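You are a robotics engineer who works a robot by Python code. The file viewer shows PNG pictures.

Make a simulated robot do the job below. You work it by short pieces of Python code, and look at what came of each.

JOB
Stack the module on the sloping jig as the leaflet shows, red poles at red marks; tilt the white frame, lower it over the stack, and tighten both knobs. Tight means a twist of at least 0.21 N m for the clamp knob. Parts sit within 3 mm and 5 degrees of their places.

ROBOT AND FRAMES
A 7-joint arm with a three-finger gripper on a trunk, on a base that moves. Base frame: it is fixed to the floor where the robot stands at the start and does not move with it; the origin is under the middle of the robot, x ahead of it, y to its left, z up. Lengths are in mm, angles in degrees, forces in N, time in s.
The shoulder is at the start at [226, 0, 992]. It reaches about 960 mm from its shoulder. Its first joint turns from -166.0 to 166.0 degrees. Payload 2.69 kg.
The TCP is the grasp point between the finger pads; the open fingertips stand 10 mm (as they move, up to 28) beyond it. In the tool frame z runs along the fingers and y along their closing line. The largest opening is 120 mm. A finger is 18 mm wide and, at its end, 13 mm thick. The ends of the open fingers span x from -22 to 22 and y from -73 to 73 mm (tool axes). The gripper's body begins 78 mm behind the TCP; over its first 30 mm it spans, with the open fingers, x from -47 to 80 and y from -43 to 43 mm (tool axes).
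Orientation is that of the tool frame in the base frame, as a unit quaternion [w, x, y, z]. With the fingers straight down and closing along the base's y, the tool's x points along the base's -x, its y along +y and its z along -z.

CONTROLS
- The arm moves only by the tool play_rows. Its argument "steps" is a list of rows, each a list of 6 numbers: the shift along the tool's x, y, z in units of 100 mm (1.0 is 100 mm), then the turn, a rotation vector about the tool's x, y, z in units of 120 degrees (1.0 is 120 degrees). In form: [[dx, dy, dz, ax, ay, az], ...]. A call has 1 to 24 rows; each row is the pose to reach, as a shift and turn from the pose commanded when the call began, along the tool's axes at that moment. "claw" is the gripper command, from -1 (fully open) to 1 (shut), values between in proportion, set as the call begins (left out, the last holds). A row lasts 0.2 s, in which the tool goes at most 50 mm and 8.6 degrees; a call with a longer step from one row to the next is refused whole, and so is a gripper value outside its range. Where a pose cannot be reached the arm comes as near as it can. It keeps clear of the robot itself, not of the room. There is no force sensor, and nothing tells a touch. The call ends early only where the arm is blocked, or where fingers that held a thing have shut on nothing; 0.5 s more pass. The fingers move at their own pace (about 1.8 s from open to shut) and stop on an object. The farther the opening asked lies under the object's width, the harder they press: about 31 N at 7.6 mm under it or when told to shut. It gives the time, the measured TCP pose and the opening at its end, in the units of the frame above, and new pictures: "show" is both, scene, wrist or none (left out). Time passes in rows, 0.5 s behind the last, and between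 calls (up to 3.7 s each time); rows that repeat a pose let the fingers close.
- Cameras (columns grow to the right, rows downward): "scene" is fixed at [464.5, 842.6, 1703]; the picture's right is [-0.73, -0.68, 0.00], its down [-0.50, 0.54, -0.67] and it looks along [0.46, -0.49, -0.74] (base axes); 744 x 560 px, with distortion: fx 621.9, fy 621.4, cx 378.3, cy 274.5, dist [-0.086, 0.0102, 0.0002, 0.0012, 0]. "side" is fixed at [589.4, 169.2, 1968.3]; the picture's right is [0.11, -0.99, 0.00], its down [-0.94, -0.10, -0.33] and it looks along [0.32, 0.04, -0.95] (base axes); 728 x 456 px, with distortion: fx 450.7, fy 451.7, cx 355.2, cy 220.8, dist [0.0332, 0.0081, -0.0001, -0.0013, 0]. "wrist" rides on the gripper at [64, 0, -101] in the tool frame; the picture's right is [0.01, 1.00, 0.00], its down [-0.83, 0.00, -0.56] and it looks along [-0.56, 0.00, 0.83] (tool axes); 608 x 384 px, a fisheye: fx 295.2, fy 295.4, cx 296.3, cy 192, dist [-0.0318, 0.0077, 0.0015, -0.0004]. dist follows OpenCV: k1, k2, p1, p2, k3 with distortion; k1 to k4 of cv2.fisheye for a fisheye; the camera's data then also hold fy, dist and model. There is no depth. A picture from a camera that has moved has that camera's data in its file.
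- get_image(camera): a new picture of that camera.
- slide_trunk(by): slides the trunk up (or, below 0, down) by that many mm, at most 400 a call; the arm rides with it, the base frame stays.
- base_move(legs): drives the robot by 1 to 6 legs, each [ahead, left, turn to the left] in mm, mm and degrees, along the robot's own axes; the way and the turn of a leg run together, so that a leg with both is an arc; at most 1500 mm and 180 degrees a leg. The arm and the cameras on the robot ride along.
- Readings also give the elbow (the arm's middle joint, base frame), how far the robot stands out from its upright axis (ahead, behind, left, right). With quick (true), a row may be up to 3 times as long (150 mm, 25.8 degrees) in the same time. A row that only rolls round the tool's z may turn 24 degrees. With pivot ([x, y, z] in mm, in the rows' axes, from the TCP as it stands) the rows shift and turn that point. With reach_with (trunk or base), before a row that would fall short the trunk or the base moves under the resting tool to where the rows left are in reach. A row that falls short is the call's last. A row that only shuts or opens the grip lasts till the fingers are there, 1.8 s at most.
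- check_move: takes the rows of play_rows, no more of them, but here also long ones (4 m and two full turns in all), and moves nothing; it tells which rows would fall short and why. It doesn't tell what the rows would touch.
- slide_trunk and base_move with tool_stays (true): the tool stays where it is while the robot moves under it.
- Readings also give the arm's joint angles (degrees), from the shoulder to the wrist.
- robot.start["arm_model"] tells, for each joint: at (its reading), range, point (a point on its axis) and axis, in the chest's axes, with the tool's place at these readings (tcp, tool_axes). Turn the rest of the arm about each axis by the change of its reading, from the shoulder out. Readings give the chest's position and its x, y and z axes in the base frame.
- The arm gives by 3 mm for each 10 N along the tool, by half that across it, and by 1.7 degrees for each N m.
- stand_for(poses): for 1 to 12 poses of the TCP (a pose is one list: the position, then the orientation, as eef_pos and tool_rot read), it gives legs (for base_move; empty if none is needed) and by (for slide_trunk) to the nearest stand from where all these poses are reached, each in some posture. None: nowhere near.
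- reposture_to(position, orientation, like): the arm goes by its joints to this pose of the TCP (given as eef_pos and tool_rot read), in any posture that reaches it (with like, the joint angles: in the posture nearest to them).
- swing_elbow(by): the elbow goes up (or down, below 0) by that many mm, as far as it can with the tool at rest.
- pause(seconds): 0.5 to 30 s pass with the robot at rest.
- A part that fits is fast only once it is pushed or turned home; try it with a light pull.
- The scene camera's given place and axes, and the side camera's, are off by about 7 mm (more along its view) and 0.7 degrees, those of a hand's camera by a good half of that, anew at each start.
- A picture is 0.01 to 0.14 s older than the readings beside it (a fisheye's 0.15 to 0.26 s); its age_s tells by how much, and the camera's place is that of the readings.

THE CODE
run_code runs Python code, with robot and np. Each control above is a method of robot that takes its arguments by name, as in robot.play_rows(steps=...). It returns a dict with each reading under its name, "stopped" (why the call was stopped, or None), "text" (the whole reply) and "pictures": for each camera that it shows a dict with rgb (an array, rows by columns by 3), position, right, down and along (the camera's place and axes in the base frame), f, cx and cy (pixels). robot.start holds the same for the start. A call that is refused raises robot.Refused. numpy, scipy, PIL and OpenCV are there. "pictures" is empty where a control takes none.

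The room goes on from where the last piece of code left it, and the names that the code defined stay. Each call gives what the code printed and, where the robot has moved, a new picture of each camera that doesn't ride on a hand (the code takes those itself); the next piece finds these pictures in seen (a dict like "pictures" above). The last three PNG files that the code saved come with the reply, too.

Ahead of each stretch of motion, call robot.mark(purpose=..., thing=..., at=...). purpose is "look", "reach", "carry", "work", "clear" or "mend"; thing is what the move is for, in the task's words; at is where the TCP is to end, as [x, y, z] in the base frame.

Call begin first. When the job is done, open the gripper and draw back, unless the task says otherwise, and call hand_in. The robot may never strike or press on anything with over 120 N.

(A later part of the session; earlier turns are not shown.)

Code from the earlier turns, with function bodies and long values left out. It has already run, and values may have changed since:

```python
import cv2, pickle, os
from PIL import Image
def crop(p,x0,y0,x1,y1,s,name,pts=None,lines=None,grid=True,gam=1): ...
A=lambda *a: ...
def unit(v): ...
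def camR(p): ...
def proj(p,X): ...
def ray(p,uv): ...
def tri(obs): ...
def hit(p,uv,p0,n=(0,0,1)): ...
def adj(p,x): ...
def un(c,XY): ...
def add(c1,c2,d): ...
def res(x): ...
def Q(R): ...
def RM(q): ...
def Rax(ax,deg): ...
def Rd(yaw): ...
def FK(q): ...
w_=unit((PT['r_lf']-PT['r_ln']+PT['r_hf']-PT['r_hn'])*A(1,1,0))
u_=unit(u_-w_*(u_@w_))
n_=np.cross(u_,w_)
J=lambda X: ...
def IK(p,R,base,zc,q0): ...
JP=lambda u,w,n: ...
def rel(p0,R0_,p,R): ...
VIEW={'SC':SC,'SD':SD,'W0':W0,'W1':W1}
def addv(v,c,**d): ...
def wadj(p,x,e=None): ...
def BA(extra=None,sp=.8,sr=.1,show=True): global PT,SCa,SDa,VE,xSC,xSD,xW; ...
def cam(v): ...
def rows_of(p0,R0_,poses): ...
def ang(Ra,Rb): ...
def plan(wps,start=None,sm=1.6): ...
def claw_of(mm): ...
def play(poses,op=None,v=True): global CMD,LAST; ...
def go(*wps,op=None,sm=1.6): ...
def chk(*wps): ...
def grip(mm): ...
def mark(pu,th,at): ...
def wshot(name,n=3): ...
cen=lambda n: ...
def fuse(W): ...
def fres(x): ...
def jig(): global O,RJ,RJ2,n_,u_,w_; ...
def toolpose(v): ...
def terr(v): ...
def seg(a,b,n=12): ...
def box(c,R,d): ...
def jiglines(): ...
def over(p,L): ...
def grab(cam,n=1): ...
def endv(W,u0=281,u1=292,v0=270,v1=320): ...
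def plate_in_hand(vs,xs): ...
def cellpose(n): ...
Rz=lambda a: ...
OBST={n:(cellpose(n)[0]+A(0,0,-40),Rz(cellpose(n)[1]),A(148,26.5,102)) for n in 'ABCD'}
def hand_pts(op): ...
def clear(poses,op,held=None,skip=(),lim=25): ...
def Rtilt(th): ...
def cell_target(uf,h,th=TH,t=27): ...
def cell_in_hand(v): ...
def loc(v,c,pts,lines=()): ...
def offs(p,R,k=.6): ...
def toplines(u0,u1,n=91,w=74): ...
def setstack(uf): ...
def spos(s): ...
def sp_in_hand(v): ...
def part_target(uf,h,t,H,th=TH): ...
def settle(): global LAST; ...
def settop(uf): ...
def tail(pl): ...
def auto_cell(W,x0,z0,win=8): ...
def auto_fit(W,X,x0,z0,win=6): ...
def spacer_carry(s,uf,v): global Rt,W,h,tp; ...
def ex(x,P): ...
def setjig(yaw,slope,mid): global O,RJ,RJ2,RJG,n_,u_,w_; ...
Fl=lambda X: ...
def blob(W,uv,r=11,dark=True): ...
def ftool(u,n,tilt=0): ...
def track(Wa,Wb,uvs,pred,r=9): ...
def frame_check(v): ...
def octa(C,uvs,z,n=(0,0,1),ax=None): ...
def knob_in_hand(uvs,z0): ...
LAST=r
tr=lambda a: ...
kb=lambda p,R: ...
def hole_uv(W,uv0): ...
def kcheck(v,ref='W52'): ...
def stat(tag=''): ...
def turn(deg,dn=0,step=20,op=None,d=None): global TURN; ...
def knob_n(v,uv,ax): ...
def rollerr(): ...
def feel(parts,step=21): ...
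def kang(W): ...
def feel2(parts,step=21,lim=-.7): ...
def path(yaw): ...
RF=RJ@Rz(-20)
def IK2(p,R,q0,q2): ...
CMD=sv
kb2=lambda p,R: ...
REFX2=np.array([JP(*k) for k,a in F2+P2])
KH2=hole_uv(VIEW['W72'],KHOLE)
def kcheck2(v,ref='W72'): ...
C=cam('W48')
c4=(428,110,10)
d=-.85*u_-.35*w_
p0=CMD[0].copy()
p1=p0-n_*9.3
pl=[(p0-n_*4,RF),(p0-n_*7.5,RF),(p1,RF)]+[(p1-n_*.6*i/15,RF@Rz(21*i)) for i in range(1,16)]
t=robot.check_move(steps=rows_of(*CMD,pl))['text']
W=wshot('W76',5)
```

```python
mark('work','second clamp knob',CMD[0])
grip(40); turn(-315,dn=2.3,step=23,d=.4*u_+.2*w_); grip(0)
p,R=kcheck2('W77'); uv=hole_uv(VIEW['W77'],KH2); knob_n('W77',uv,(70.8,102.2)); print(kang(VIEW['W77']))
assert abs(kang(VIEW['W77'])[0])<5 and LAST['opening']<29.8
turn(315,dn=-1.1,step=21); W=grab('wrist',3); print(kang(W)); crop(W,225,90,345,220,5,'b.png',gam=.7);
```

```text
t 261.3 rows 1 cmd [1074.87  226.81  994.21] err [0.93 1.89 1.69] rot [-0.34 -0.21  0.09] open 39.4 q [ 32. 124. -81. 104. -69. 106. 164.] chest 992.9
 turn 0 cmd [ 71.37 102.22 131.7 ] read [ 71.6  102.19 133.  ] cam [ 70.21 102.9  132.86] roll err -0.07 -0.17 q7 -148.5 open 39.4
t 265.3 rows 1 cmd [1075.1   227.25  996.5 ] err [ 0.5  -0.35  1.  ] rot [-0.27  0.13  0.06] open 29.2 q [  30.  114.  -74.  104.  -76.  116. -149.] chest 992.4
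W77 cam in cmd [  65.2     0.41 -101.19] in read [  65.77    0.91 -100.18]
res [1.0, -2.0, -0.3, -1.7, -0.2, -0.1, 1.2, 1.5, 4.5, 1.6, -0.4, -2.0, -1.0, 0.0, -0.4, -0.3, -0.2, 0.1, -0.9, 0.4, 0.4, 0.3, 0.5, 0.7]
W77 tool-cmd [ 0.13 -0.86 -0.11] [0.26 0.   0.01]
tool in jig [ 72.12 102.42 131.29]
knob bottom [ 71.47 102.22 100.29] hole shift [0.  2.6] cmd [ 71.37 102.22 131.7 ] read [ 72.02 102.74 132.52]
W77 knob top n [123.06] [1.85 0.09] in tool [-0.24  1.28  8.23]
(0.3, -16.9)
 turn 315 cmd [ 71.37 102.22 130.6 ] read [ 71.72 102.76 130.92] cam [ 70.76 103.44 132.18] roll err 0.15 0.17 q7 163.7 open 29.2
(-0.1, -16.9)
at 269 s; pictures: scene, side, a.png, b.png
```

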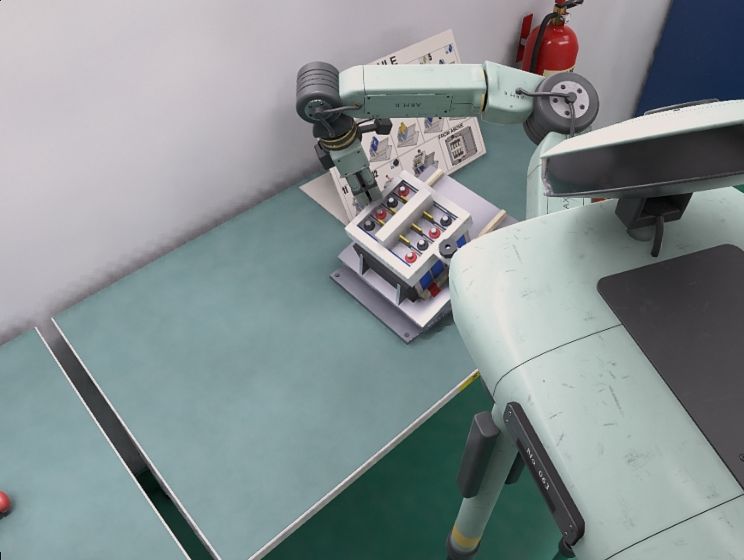

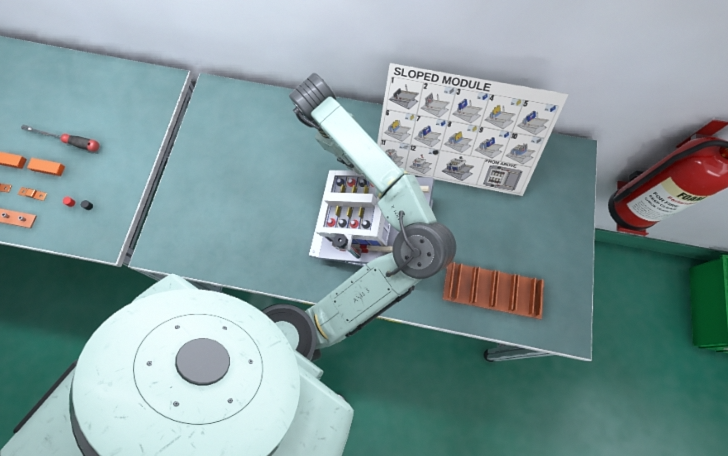

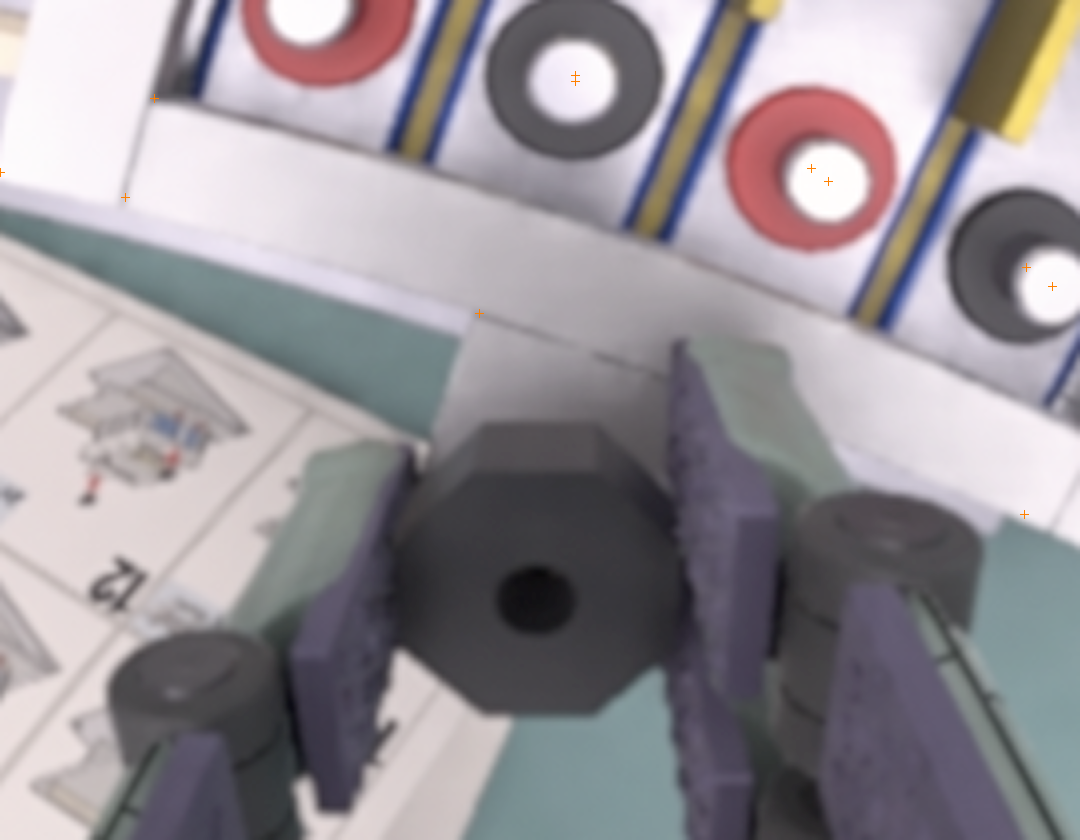

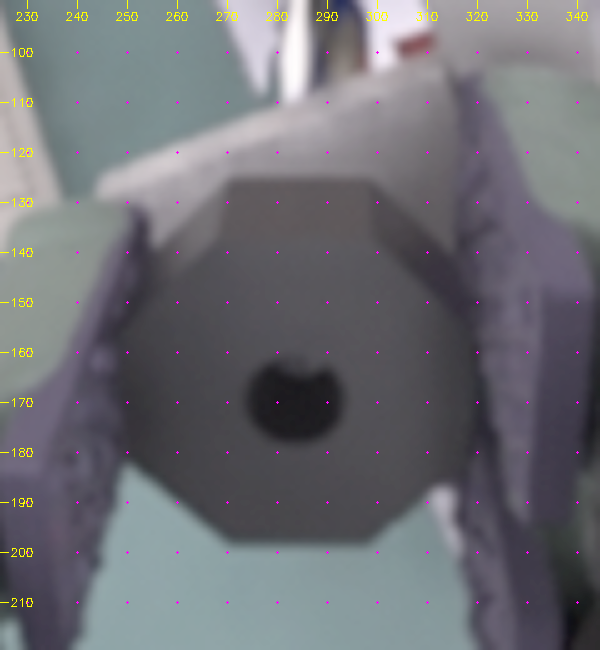

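```python
mark('work','second clamp knob',CMD[0]-n_*2.2)
for v in ('W78','W79'):
    grip(40); turn(-315,step=23); grip(0)
    p,R=kcheck2(v); uv=hole_uv(VIEW[v],KH2); knob_n(v,uv,(70.8,102.2)); print(kang(VIEW[v]))
    assert abs(kang(VIEW[v])[0])<5 and LAST['opening']<29.8
    turn(315,dn=-1.1,step=21); W=grab('wrist',3); print(kang(W)); crop(W,225,90,345,220,5,'b.png',gam=.7)
    if LAST['opening']>29.7 or rollerr()<-.5: break
```

```text
t 269.6 rows 1 cmd [1075.07  226.86  995.48] err [-0.27 -0.06  0.92] rot [-0.08 -0.3  -0.48] open 40.4 q [ 32. 123. -80. 104. -70. 106. 164.] chest 993.5
 turn 0 cmd [ 71.37 102.22 130.6 ] read [ 71.99 102.06 131.46] cam [ 71.76 102.13 131.47] roll err -0.16 -0.01 q7 -148.4 open 40.4
t 273.7 rows 1 cmd [1075.07  226.86  995.48] err [-0.07 -0.56  1.12] rot [-0.08 -0.33  0.01] open 29.2 q [  30.  114.  -74.  104.  -76.  116. -148.] chest 993.9
W78 cam in cmd [  66.11    0.19 -102.63] in read [  65.27    0.65 -102.1 ]
res [1.6, -2.2, -0.6, -1.5, -0.2, 0.2, 1.5, 1.8, 4.9, 1.7, -0.8, -1.5, -0.8, 0.0, -0.4, -0.3, -0.2, 0.0, -0.8, 0.2, 0.5, 0.2, 0.7, 0.6]
W78 tool-cmd [ 0.08 -0.64  0.6 ] [ 0.3  -0.25  0.13]
tool in jig [ 72.17 102.35 130.93]
knob bottom [ 71.48 102.3   99.94] hole shift [0.2 2.2] cmd [ 71.37 102.22 130.6 ] read [ 72.3  102.19 131.45]
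W78 knob top n [122.28] [1.75 0.09] in tool [-0.28  1.31  8.66]
(0.6, -16.4)
 turn 315 cmd [ 71.37 102.22 129.5 ] read [ 73.02 102.06 130.52] cam [ 70.56 102.86 131.56] roll err 0.27 0.11 q7 163.9 open 29.2
(1.0, -16.3)
t 277.9 rows 1 cmd [1075.04  226.46  994.45] err [ 0.66 -0.96  0.75] rot [-0.31 -0.18 -0.6 ] open 40.3 q [ 32. 123. -80. 104. -70. 107. 164.] chest 993.4
 turn 0 cmd [ 71.37 102.22 129.5 ] read [ 72.83 103.07 129.95] cam [ 70.71 101.33 130.46] roll err -0.03 -0.10 q7 -148.3 open 40.3
t 282.1 rows 1 cmd [1075.04  226.46  994.45] err [0.16 0.34 1.75] rot [-0.2  -0.23 -0.  ] open 29.1 q [  30.  114.  -74.  104.  -76.  116. -148.] chest 993.6
W79 cam in cmd [  64.84    0.76 -101.43] in read [ 64.6    0.55 -99.84]
res [1.5, -2.3, -0.3, -1.3, -0.4, 0.1, 1.4, 2.0, 4.8, 2.0, -1.0, -1.5, -0.6, 0.1, -0.5, -0.4, -0.3, -0.0, -0.5, 0.2, 0.6, 0.3, 0.6, 0.5]
W79 tool-cmd [ 0.14 -0.45  1.  ] [ 0.12 -0.23  0.09]
tool in jig [ 72.13 102.4  130.28]
knob bottom [ 71.54 102.34  99.28] hole shift [0.2 1.8] cmd [ 71.37 102.22 129.5 ] read [ 71.67 102.35 131.26]
W79 knob top n [121.37] [1.78 0.1 ] in tool [-0.23  1.31  8.91]
(0.6, -16.4)
 turn 315 cmd [ 71.37 102.22 128.4 ] read [ 72.3  103.05 129.41] cam [ 71.43 101.73 130.83] roll err 0.15 0.13 q7 164.1 open 29.1
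(-0.1, -16.4)
at 286 s; pictures: scene, side, a.png, b.png
```

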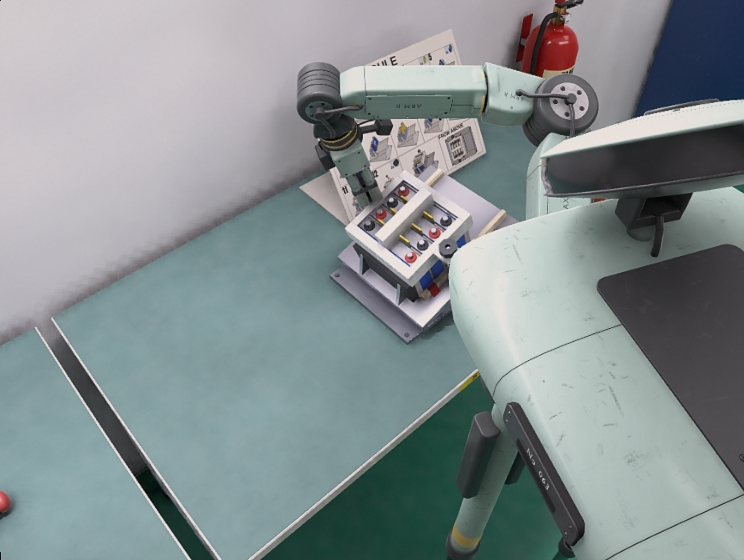

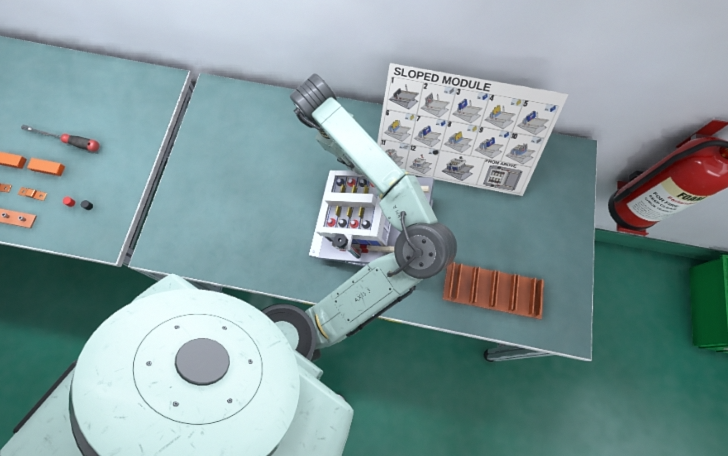

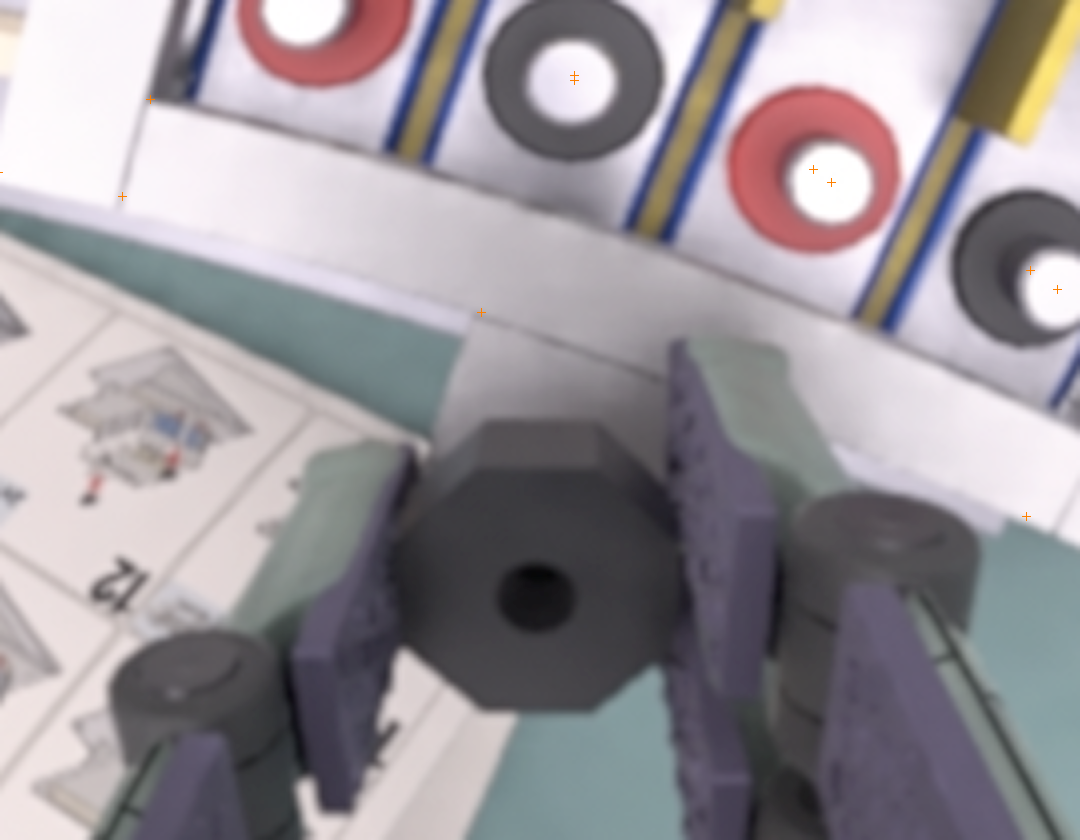

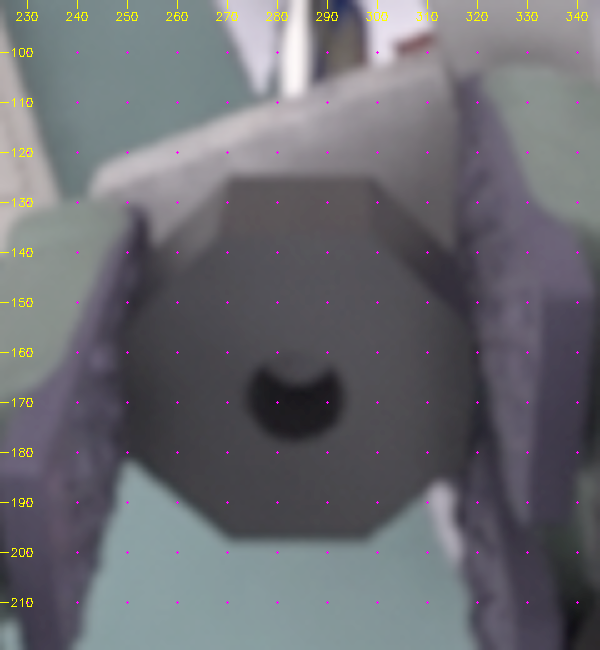

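```python
mark('work','second clamp knob',CMD[0]-n_*.8)
grip(40); turn(-315,step=23); grip(0); stat('shut')
def feel3(parts,step=21,lim=-.6,k0=1.):
    o0=LAST['opening']
    for a in parts:
        turn(a,dn=-k0*a/360,step=step); W=grab('wrist',3); k=kang(W); print('   knob in fingers',k); crop(W,225,90,345,220,5,'a.png',gam=.7)
        if rollerr()<lim or LAST['opening']>o0+.3 or abs(k[0])>3: print('RESISTANCE'); return True
    return False
feel3([200,58,57],step=20,k0=.9)
```

```text
t 286.1 rows 1 cmd [1075.01  226.07  993.42] err [-0.01  0.43  0.88] rot [-0.09 -0.32 -0.57] open 40.2 q [ 32. 122. -80. 104. -70. 107. 165.] chest 993.6
 turn 0 cmd [ 71.37 102.22 128.4 ] read [ 71.81 101.12 128.85] cam [ 71.89 101.8  130.65] roll err 0.24 0.16 q7 -148.3 open 40.4
t 290.3 rows 1 cmd [1075.01  226.07  993.42] err [-1.21 -0.17  0.68] rot [ 0.25 -0.15  0.09] open 29.1 q [  30.  114.  -74.  104.  -76.  115. -149.] chest 993.2
shut turn 0 cmd [ 71.37 102.22 128.4 ] read [ 71.85 101.02 128.94] cam [ 71.64 101.38 130.69] roll err -0.04 -0.14 q7 -148.6 open 29.1
 turn 200 cmd [ 71.37 102.22 127.9 ] read [ 70.75 102.03 129.36] cam [ 69.44 101.32 128.38] roll err -0.44 -0.41 q7 49.1 open 30.2
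   knob in fingers (-3.5, -15.4)
RESISTANCE
at 293 s; pictures: scene, side, a.png
```

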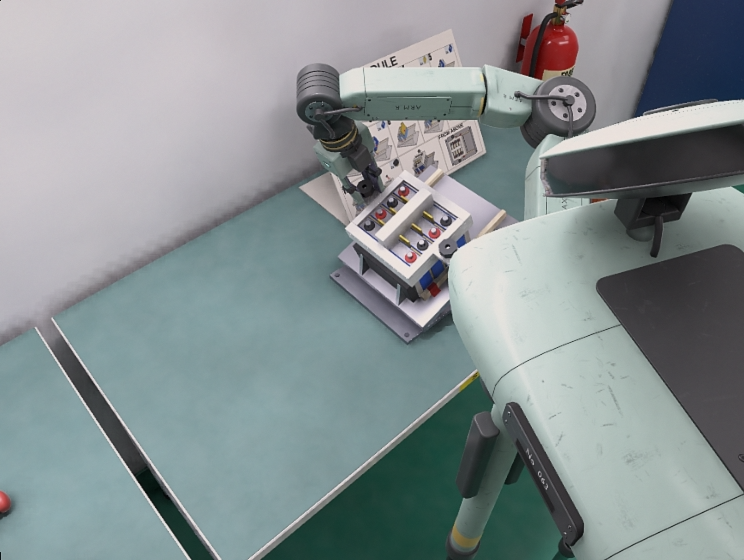

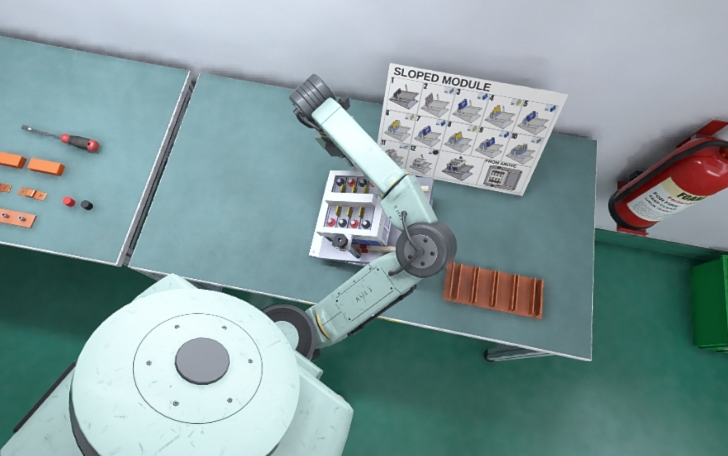

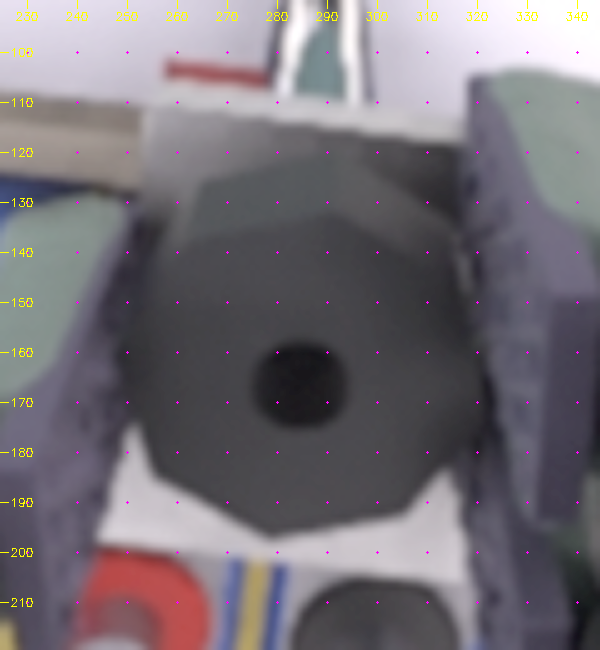

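```python
W=wshot('W80',5); fuse(W)
mark('work','second clamp knob',CMD[0])
turn(37,step=10); W=wshot('W81',5); fuse(W); print(kang(W)); crop(W,225,90,345,220,5,'a.png',gam=.7)
Image.fromarray(cv2.resize(W['rgb'],None,fx=2,fy=2,interpolation=cv2.INTER_CUBIC)).save('b.png')
```

```text
W80 cam in cmd [  63.43   -2.29 -101.26] in read [ 63.58  -0.76 -99.82]
 turn 237 cmd [ 71.37 102.22 127.9 ] read [ 72.88 103.1  128.97] cam [ 69.98 102.3  128.97] roll err 0.25 0.25 q7 86.5 open 30.2
W81 cam in cmd [  63.24   -0.23 -102.05] in read [  61.94   -1.64 -100.78]
(-5.2, -17.2)
at 294 s; pictures: scene, side, a.png, b.png
```

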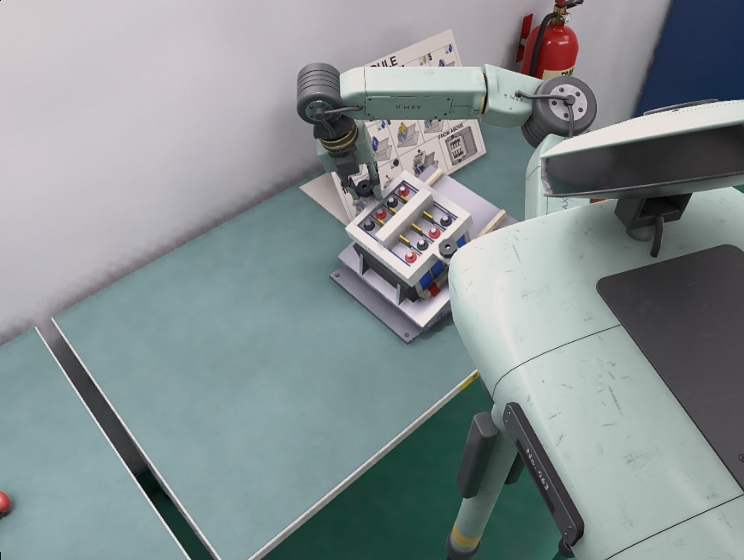

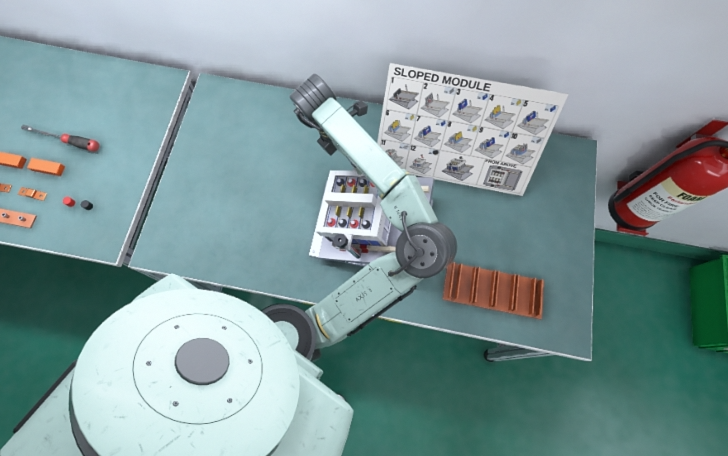

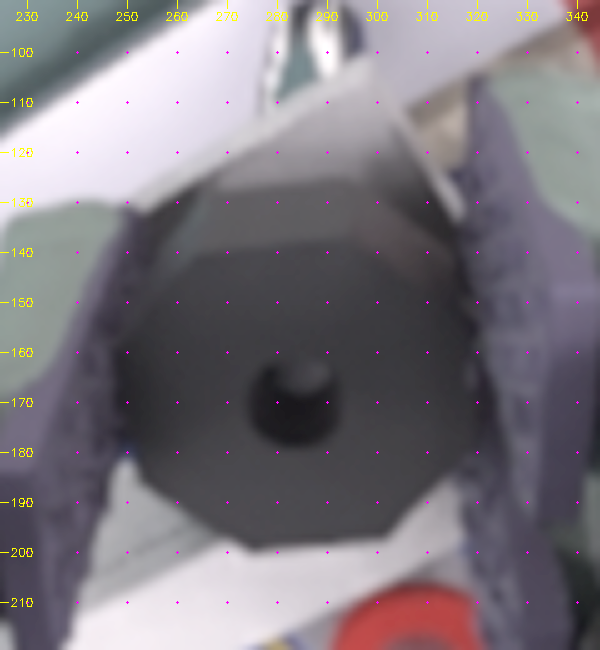

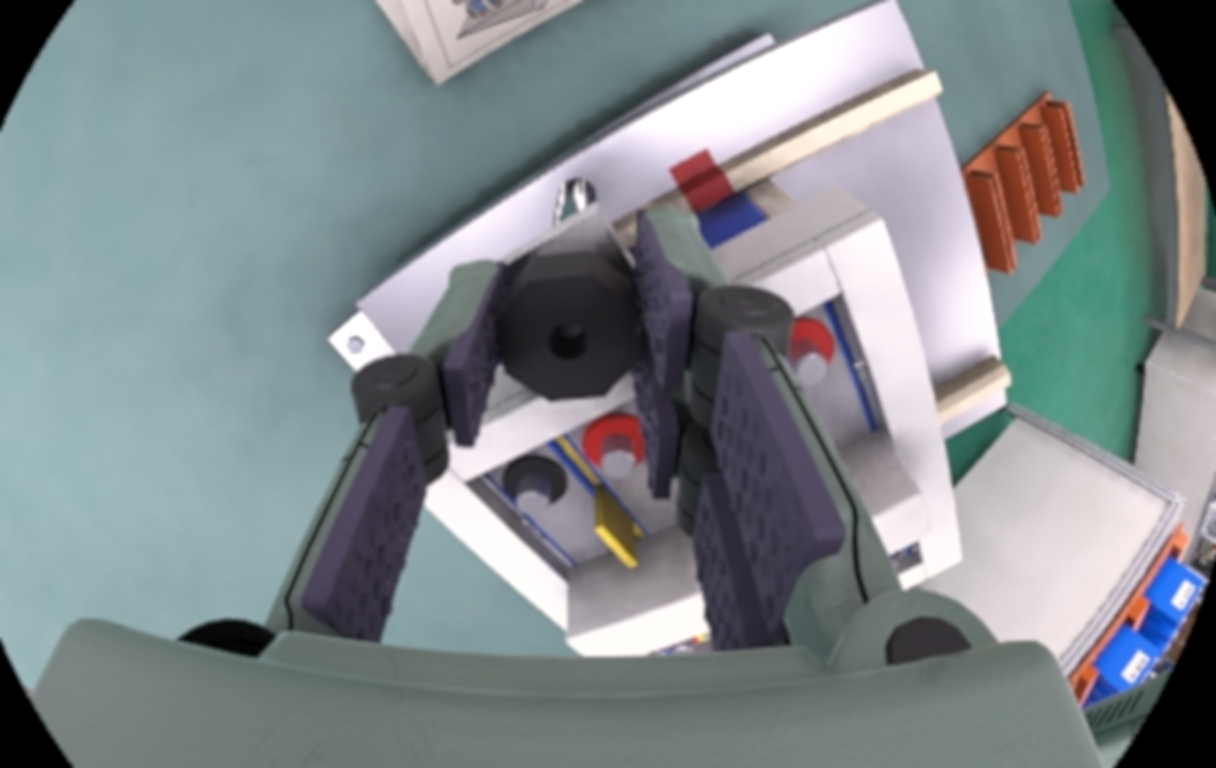

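```python
W=wshot('W82',12); fuse(W)
ims=[]
for v in ['W66','W67','W68','W69','W79','W80','W82']:
    im=VIEW[v]['rgb'].astype(float).mean(2); sub=im[150:188,266:304]; lo,hi=sub.min(),np.median(sub[-4:,10:28]); s=np.clip((sub-lo)/(hi-lo)*170,0,255).astype(np.uint8)
    t=cv2.resize(s,None,fx=8,fy=8,interpolation=cv2.INTER_CUBIC); cv2.putText(t,v,(5,15),0,.5,255,1); ims.append(t)
    print(v,np.round(im[156:184,283:287].mean(1)).astype(int).tolist())
ims.append(np.zeros_like(ims[0]))
Image.fromarray(np.vstack([np.hstack(ims[:4]),np.hstack(ims[4:])])).save('a.png')
crop(VIEW['W76'],540,10,608,120,9,'b.png',gam=.7,grid=False)
S=grab('scene',10); crop(S,335,160,480,290,7,'c.png',gam=.8,grid=False)
```

```text
W82 cam in cmd [  63.24   -0.23 -102.05] in read [  61.94   -1.64 -100.78]
W66 [69, 69, 69, 70, 71, 75, 79, 79, 77, 76, 74, 69, 56, 38, 24, 20, 22, 22, 23, 23, 24, 28, 40, 57, 71, 77, 76, 76]
W67 [82, 110, 145, 168, 176, 175, 175, 172, 154, 113, 63, 30, 22, 22, 23, 23, 23, 24, 34, 63, 92, 105, 108, 108, 108, 108, 109, 110]
W68 [44, 44, 44, 45, 45, 46, 49, 58, 71, 77, 78, 77, 76, 70, 54, 32, 17, 13, 14, 14, 15, 14, 14, 16, 31, 52, 65, 70]
W69 [45, 46, 45, 47, 56, 76, 93, 99, 96, 93, 90, 81, 61, 36, 17, 12, 12, 13, 13, 13, 13, 17, 30, 50, 65, 71, 72, 72]
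W79 [44, 44, 44, 41, 31, 18, 6, 3, 4, 7, 9, 10, 11, 11, 11, 12, 13, 14, 15, 15, 17, 24, 36, 46, 49, 50, 50, 50]
W80 [38, 32, 24, 14, 9, 9, 9, 9, 8, 8, 9, 9, 10, 10, 10, 11, 11, 11, 13, 24, 36, 42, 44, 44, 44, 45, 44, 44]
W82 [36, 36, 36, 35, 35, 35, 36, 37, 37, 37, 36, 32, 23, 15, 11, 11, 11, 12, 12, 12, 12, 13, 16, 27, 38, 43, 44, 45]
at 294 s; pictures: a.png, b.png, c.png
```

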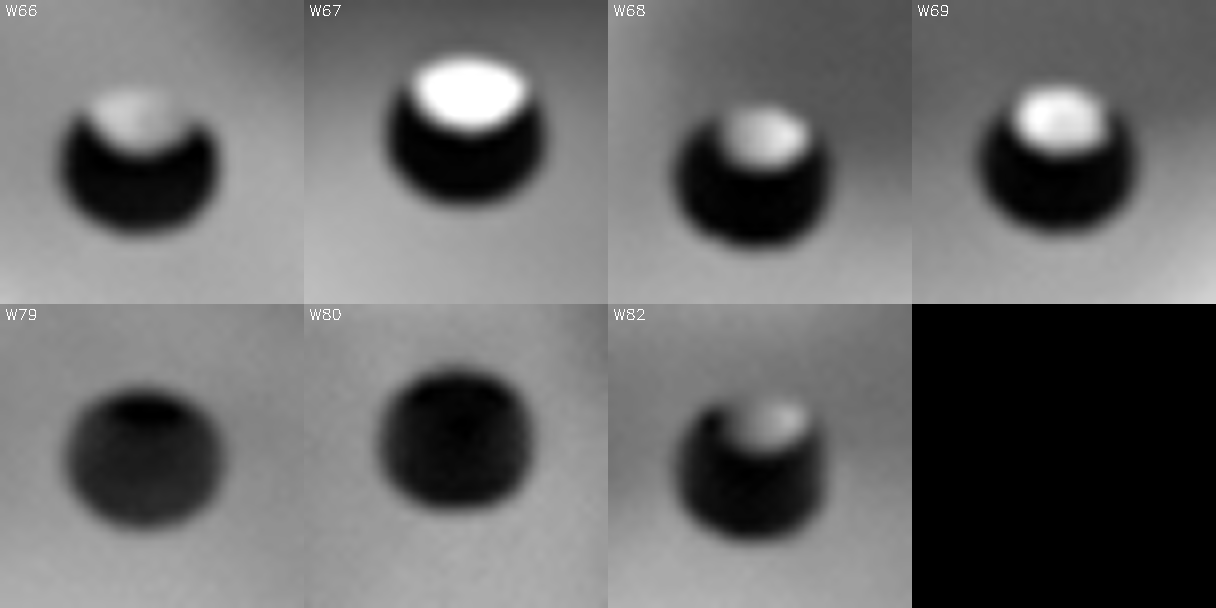

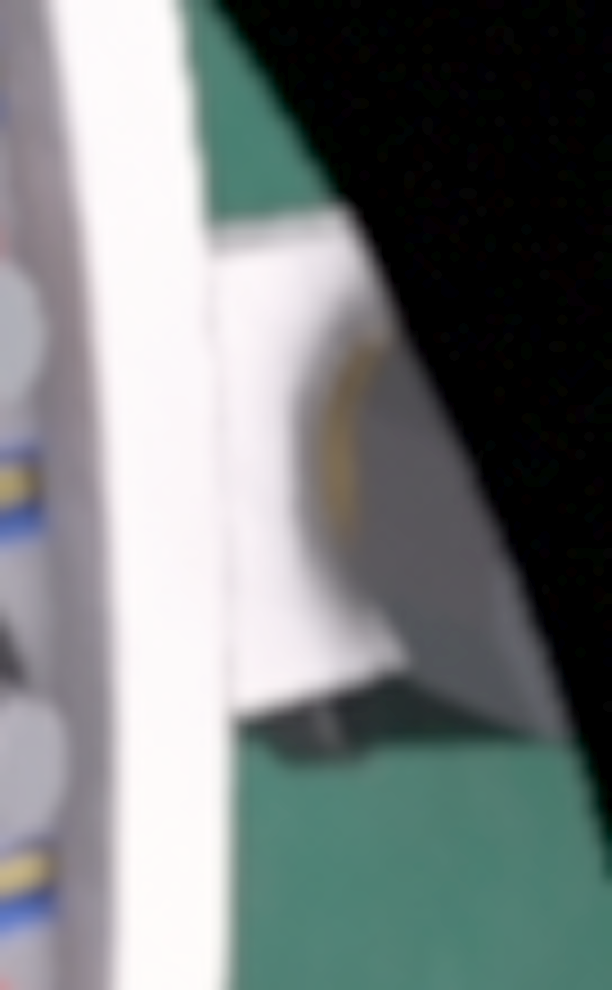

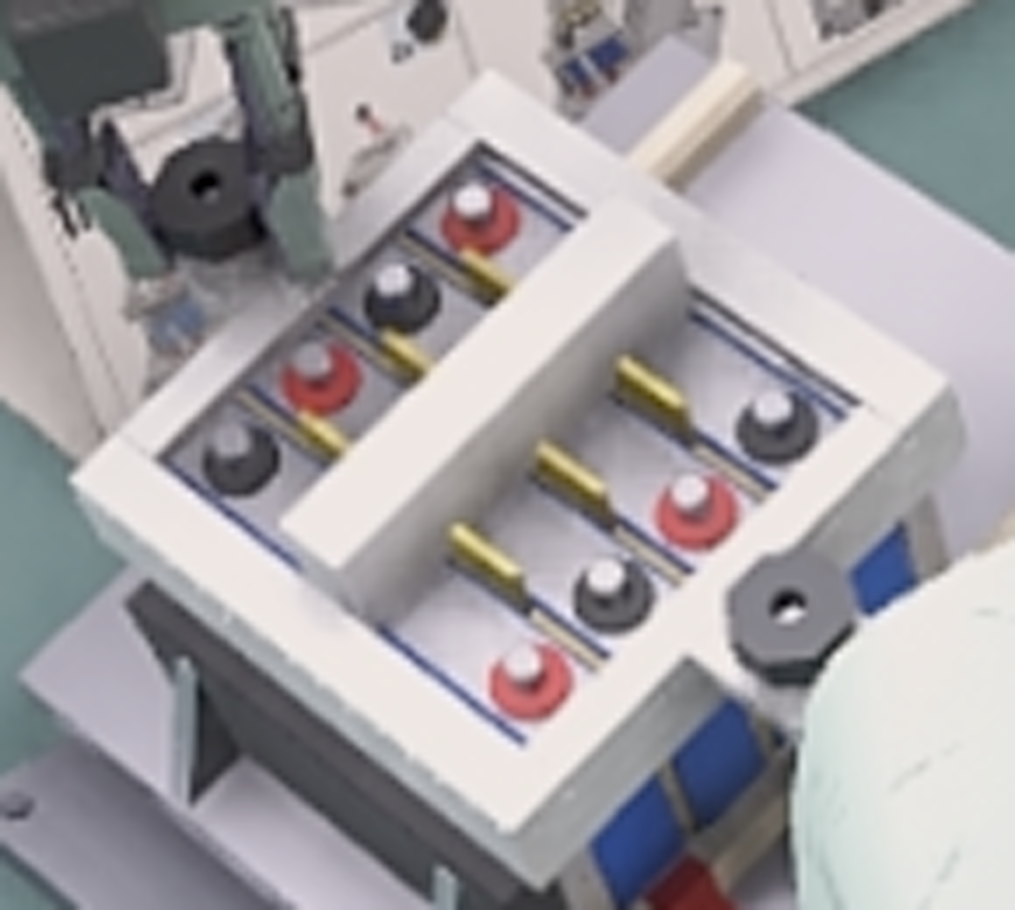

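```python
S_now=S
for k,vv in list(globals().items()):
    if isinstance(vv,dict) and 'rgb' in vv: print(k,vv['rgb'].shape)
print(list(VIEW.keys()))
print(OBST['postn'][2],J(OBST['postn'][0]))
ims=[]
for v in VIEW:
    try:
        C=cam(v); X=JP(71.2,102.8,80); uv=proj(C,X)[0]; d=C['position']-X
        if 30<uv[0]<580 and 20<uv[1]<300 and np.linalg.norm(d)<420: print(v,uv.round(0),round(np.linalg.norm(d)),round(np.degrees(np.arccos(unit(d)@n_))))
    except Exception as e: pass
P0=robot.start['pictures']['scene']; crop(P0,320,160,520,350,5,'a.png',gam=.9,grid=False)
```

```text
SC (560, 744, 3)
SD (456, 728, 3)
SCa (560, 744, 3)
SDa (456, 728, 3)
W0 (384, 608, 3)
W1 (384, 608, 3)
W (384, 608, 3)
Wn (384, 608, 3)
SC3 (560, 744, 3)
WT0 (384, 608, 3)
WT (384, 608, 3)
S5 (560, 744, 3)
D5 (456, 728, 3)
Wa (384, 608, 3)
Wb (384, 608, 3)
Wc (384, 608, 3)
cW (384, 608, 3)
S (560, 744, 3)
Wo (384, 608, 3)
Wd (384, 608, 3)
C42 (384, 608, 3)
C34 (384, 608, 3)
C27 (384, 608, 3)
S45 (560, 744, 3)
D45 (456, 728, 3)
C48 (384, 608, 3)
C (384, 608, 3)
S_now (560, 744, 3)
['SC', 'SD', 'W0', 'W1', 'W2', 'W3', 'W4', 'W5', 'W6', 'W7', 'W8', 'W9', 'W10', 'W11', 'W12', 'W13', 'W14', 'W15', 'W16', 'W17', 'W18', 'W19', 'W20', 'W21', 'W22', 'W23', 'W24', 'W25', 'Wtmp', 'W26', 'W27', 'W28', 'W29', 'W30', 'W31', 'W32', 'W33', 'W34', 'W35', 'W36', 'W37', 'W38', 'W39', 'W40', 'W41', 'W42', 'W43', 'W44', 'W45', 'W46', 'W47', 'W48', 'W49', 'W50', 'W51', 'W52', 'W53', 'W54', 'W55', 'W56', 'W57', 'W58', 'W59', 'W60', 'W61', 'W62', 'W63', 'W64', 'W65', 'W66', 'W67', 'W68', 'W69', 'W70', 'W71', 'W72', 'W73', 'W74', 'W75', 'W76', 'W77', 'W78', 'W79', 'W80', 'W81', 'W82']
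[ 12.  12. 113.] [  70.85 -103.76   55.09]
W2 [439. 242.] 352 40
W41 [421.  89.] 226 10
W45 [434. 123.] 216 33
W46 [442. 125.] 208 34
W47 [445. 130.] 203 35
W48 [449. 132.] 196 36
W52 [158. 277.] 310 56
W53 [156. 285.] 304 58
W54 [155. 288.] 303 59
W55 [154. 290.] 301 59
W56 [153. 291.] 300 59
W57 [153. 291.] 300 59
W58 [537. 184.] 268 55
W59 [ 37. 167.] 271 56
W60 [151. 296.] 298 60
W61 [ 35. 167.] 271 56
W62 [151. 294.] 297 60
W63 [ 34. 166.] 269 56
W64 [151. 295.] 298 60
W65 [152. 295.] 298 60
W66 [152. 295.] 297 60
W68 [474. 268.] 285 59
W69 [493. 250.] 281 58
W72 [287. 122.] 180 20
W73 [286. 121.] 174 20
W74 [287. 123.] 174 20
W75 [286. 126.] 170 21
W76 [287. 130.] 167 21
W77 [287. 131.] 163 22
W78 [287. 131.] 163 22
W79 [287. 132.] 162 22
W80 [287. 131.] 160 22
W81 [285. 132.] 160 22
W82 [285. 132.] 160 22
at 294 s; pictures: a.png
```

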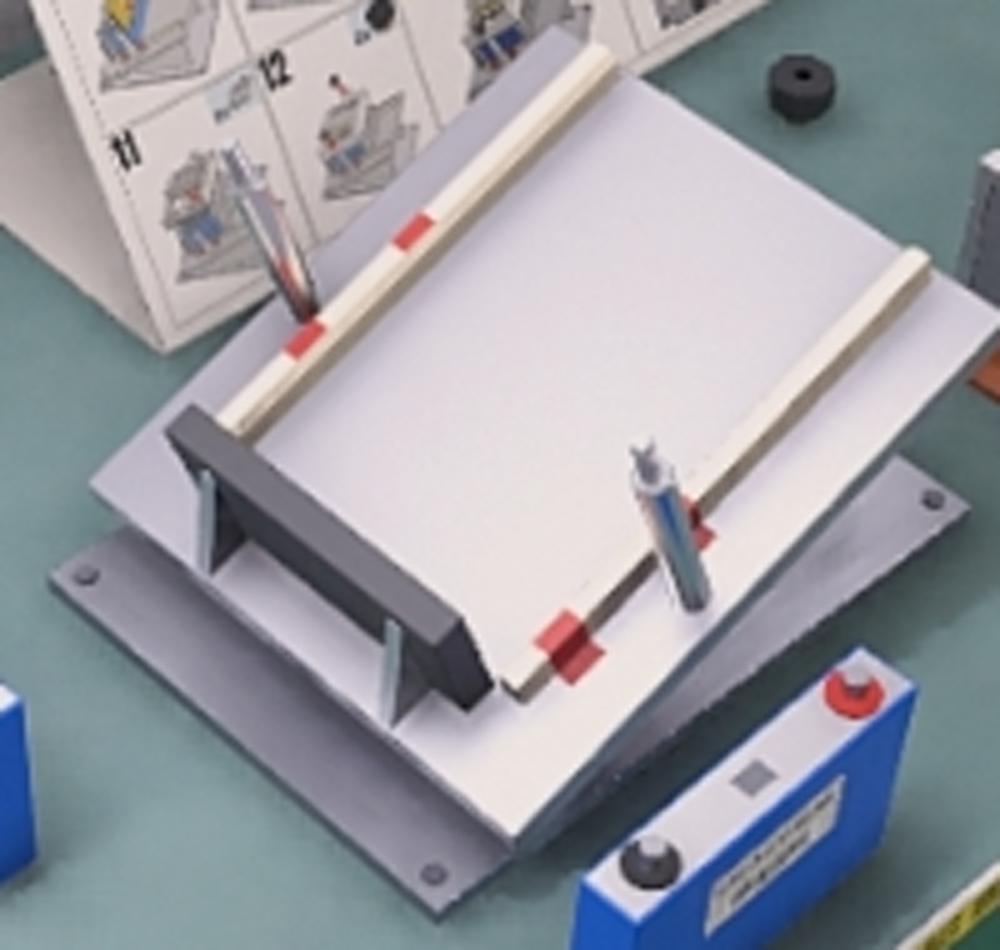

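```python
mark('clear','second clamp knob',CMD[0])
grip(46); stat('open')
W=wshot('W83',12); fuse(W)
ims=[]
for v in ['W66','W69','W82','W83']:
    im=VIEW[v]['rgb'].astype(float).mean(2); sub=im[150:188,266:304]; lo,hi=sub.min(),np.median(sub[-4:,10:28]); s=np.clip((sub-lo)/(hi-lo)*170,0,255).astype(np.uint8)
    t=cv2.resize(s,None,fx=8,fy=8,interpolation=cv2.INTER_CUBIC); cv2.putText(t,v,(5,15),0,.5,255,1); ims.append(t)
    print(v,np.round(im[156:184,283:287].mean(1)).astype(int).tolist())
Image.fromarray(np.hstack(ims)).save('a.png')
crop(W,225,90,345,220,6,'b.png',gam=.7)
S=grab('scene',12); crop(S,335,160,480,290,7,'c.png',gam=.8,grid=False)
```

```text
t 294.7 rows 1 cmd [1075.    225.89  992.96] err [0.3  0.11 0.14] rot [ 0.02 -0.25 -0.25] open 45.4 q [ 32. 121. -79. 104. -71. 108.  87.] chest 993.5
open turn 237 cmd [ 71.37 102.22 127.9 ] read [ 71.29 102.51 128.08] cam [ 70.99 102.74 128.76] roll err 0.33 0.44 q7 86.7 open 45.4
W83 cam in cmd [  64.38    0.31 -101.73] in read [  64.36   -0.02 -101.44]
W66 [69, 69, 69, 70, 71, 75, 79, 79, 77, 76, 74, 69, 56, 38, 24, 20, 22, 22, 23, 23, 24, 28, 40, 57, 71, 77, 76, 76]
W69 [45, 46, 45, 47, 56, 76, 93, 99, 96, 93, 90, 81, 61, 36, 17, 12, 12, 13, 13, 13, 13, 17, 30, 50, 65, 71, 72, 72]
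W82 [36, 36, 36, 35, 35, 35, 36, 37, 37, 37, 36, 32, 23, 15, 11, 11, 11, 12, 12, 12, 12, 13, 16, 27, 38, 43, 44, 45]
W83 [44, 43, 40, 36, 35, 35, 35, 33, 28, 20, 13, 11, 11, 11, 12, 12, 12, 11, 15, 26, 39, 47, 49, 49, 49, 49, 49, 49]
at 295 s; pictures: scene, side, a.png, b.png, c.png
```

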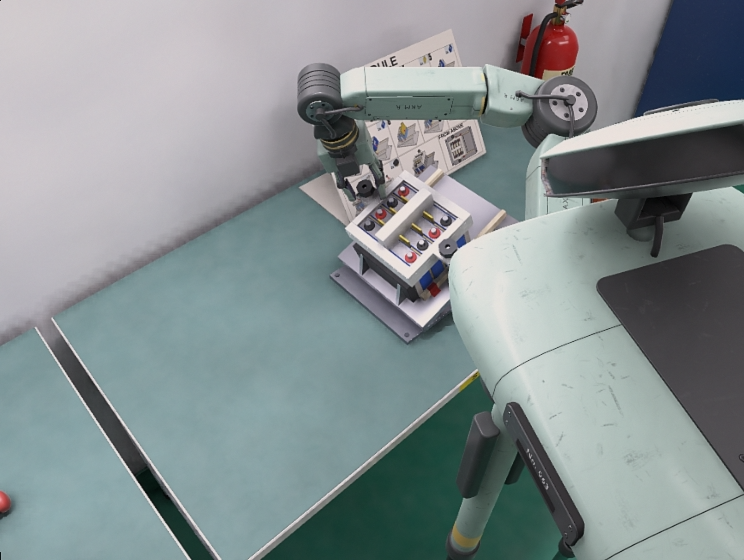

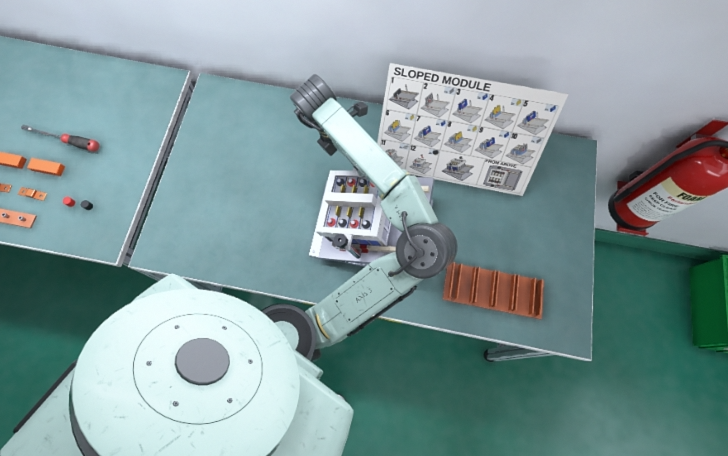

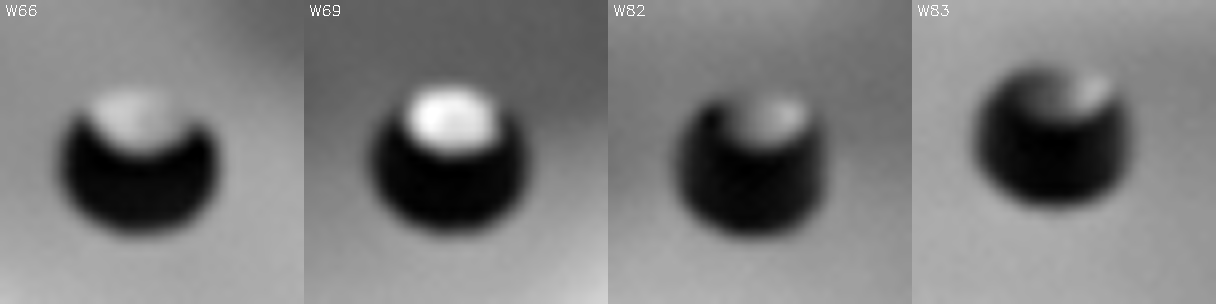

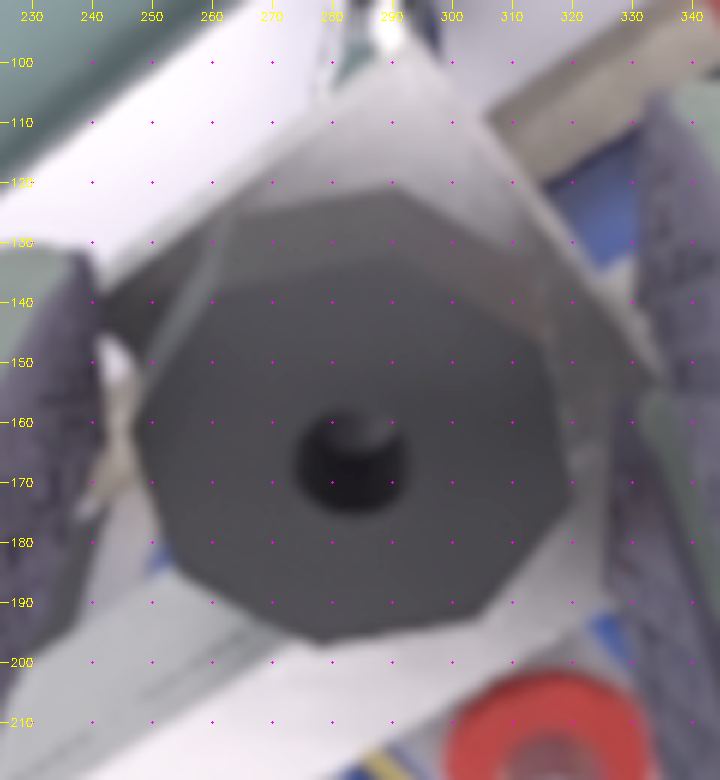

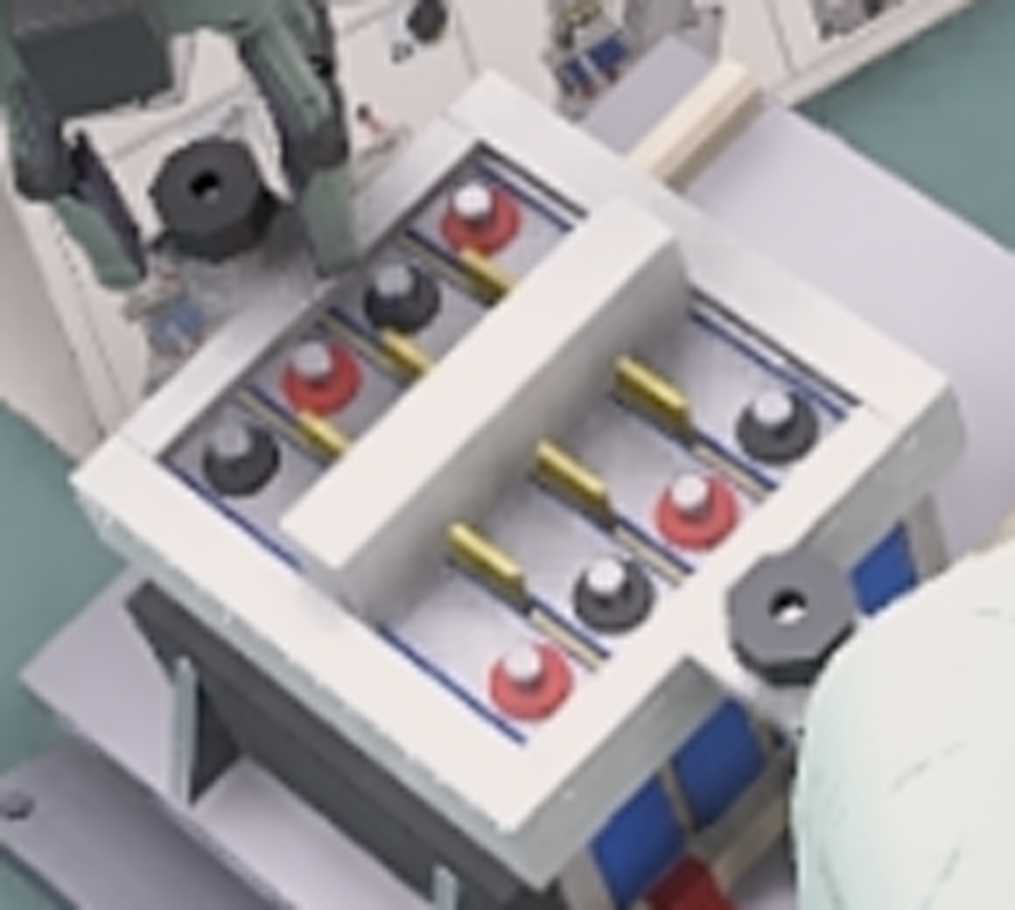

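```python
def gapm(v):
    im=VIEW[v]['rgb'].astype(float).mean(2); uv=hole_uv(VIEW[v],KH2); u0=int(round(uv[0])); col=im[150:186,u0-1:u0+3].mean(1); d=np.diff(col)
    ib=20+np.argmax(d[20:]); k=np.arange(ib-2,min(ib+3,len(d))); b=150.5+(k*d[k]).sum()/d[k].sum()
    seg_=d[ib-16:ib-6]; it=ib-16+np.argmin(seg_); k=np.arange(it-2,it+3); w=np.maximum(-d[k],0); t=150.5+(k*w).sum()/w.sum()
    return round(b,1),round(b-t,2),round(w.sum())
ims=[]
for v in ['W56','W57','W58','W59','W60','W61','W62','W63','W64','W65','W66','W67','W68','W69','W76','W77','W78','W79','W82','W83']:
    print(v,gapm(v),VIEW[v]['op'],round(np.degrees(np.arctan2(VIEW[v]['cmd'][1][:,0]@u_,-VIEW[v]['cmd'][1][:,0]@w_))))
    im=VIEW[v]['rgb'].astype(float).mean(2); sub=im[150:188,266:304]; lo,hi=sub.min(),np.median(sub[-4:,10:28]); s=np.clip((sub-lo)/(hi-lo)*170,0,255).astype(np.uint8)
    t=cv2.resize(s,None,fx=6,fy=6,interpolation=cv2.INTER_CUBIC); cv2.putText(t,v,(5,15),0,.5,255,1); ims.append(t)
Image.fromarray(np.vstack([np.hstack(ims[i:i+5]) for i in range(0,20,5)])).save('a.png')
```

```text
W56 (np.float64(175.1), np.float64(16.56), 44) 29.0 40
W57 (np.float64(175.1), np.float64(16.6), 44) 29.0 40
W58 (np.float64(175.1), np.float64(16.7), 32) 29.0 -80
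W59 (np.float64(175.2), np.float64(16.22), 33) 29.0 85
W60 (np.float64(180.4), np.float64(17.17), 42) 40.6 40
W61 (np.float64(175.0), np.float64(14.36), 33) 29.3 85
W62 (np.float64(175.1), np.float64(16.98), 35) 29.1 40
W63 (np.float64(175.1), np.float64(12.83), 55) 29.1 85
W64 (np.float64(176.9), np.float64(17.06), 55) 29.4 40
W65 (np.float64(175.3), np.float64(11.59), 22) 29.2 40
W66 (np.float64(178.7), np.float64(10.15), 57) 40.6 40
W67 (np.float64(175.2), np.float64(9.68), 157) 29.9 -23
W68 (np.float64(180.6), np.float64(10.17), 63) 30.7 -55
W69 (np.float64(178.6), np.float64(10.2), 79) 30.2 -61
W76 (np.float64(174.6), np.float64(16.39), 37) 29.5 65
W77 (np.float64(178.0), np.float64(16.99), 37) 29.2 20
W78 (np.float64(177.9), np.float64(17.0), 37) 29.2 20
W79 (np.float64(177.7), np.float64(16.95), 38) 29.1 20
W82 (np.float64(179.1), np.float64(11.11), 25) 30.2 143
W83 (np.float64(175.4), np.float64(10.64), 21) 45.4 143
at 295 s; pictures: a.png
```

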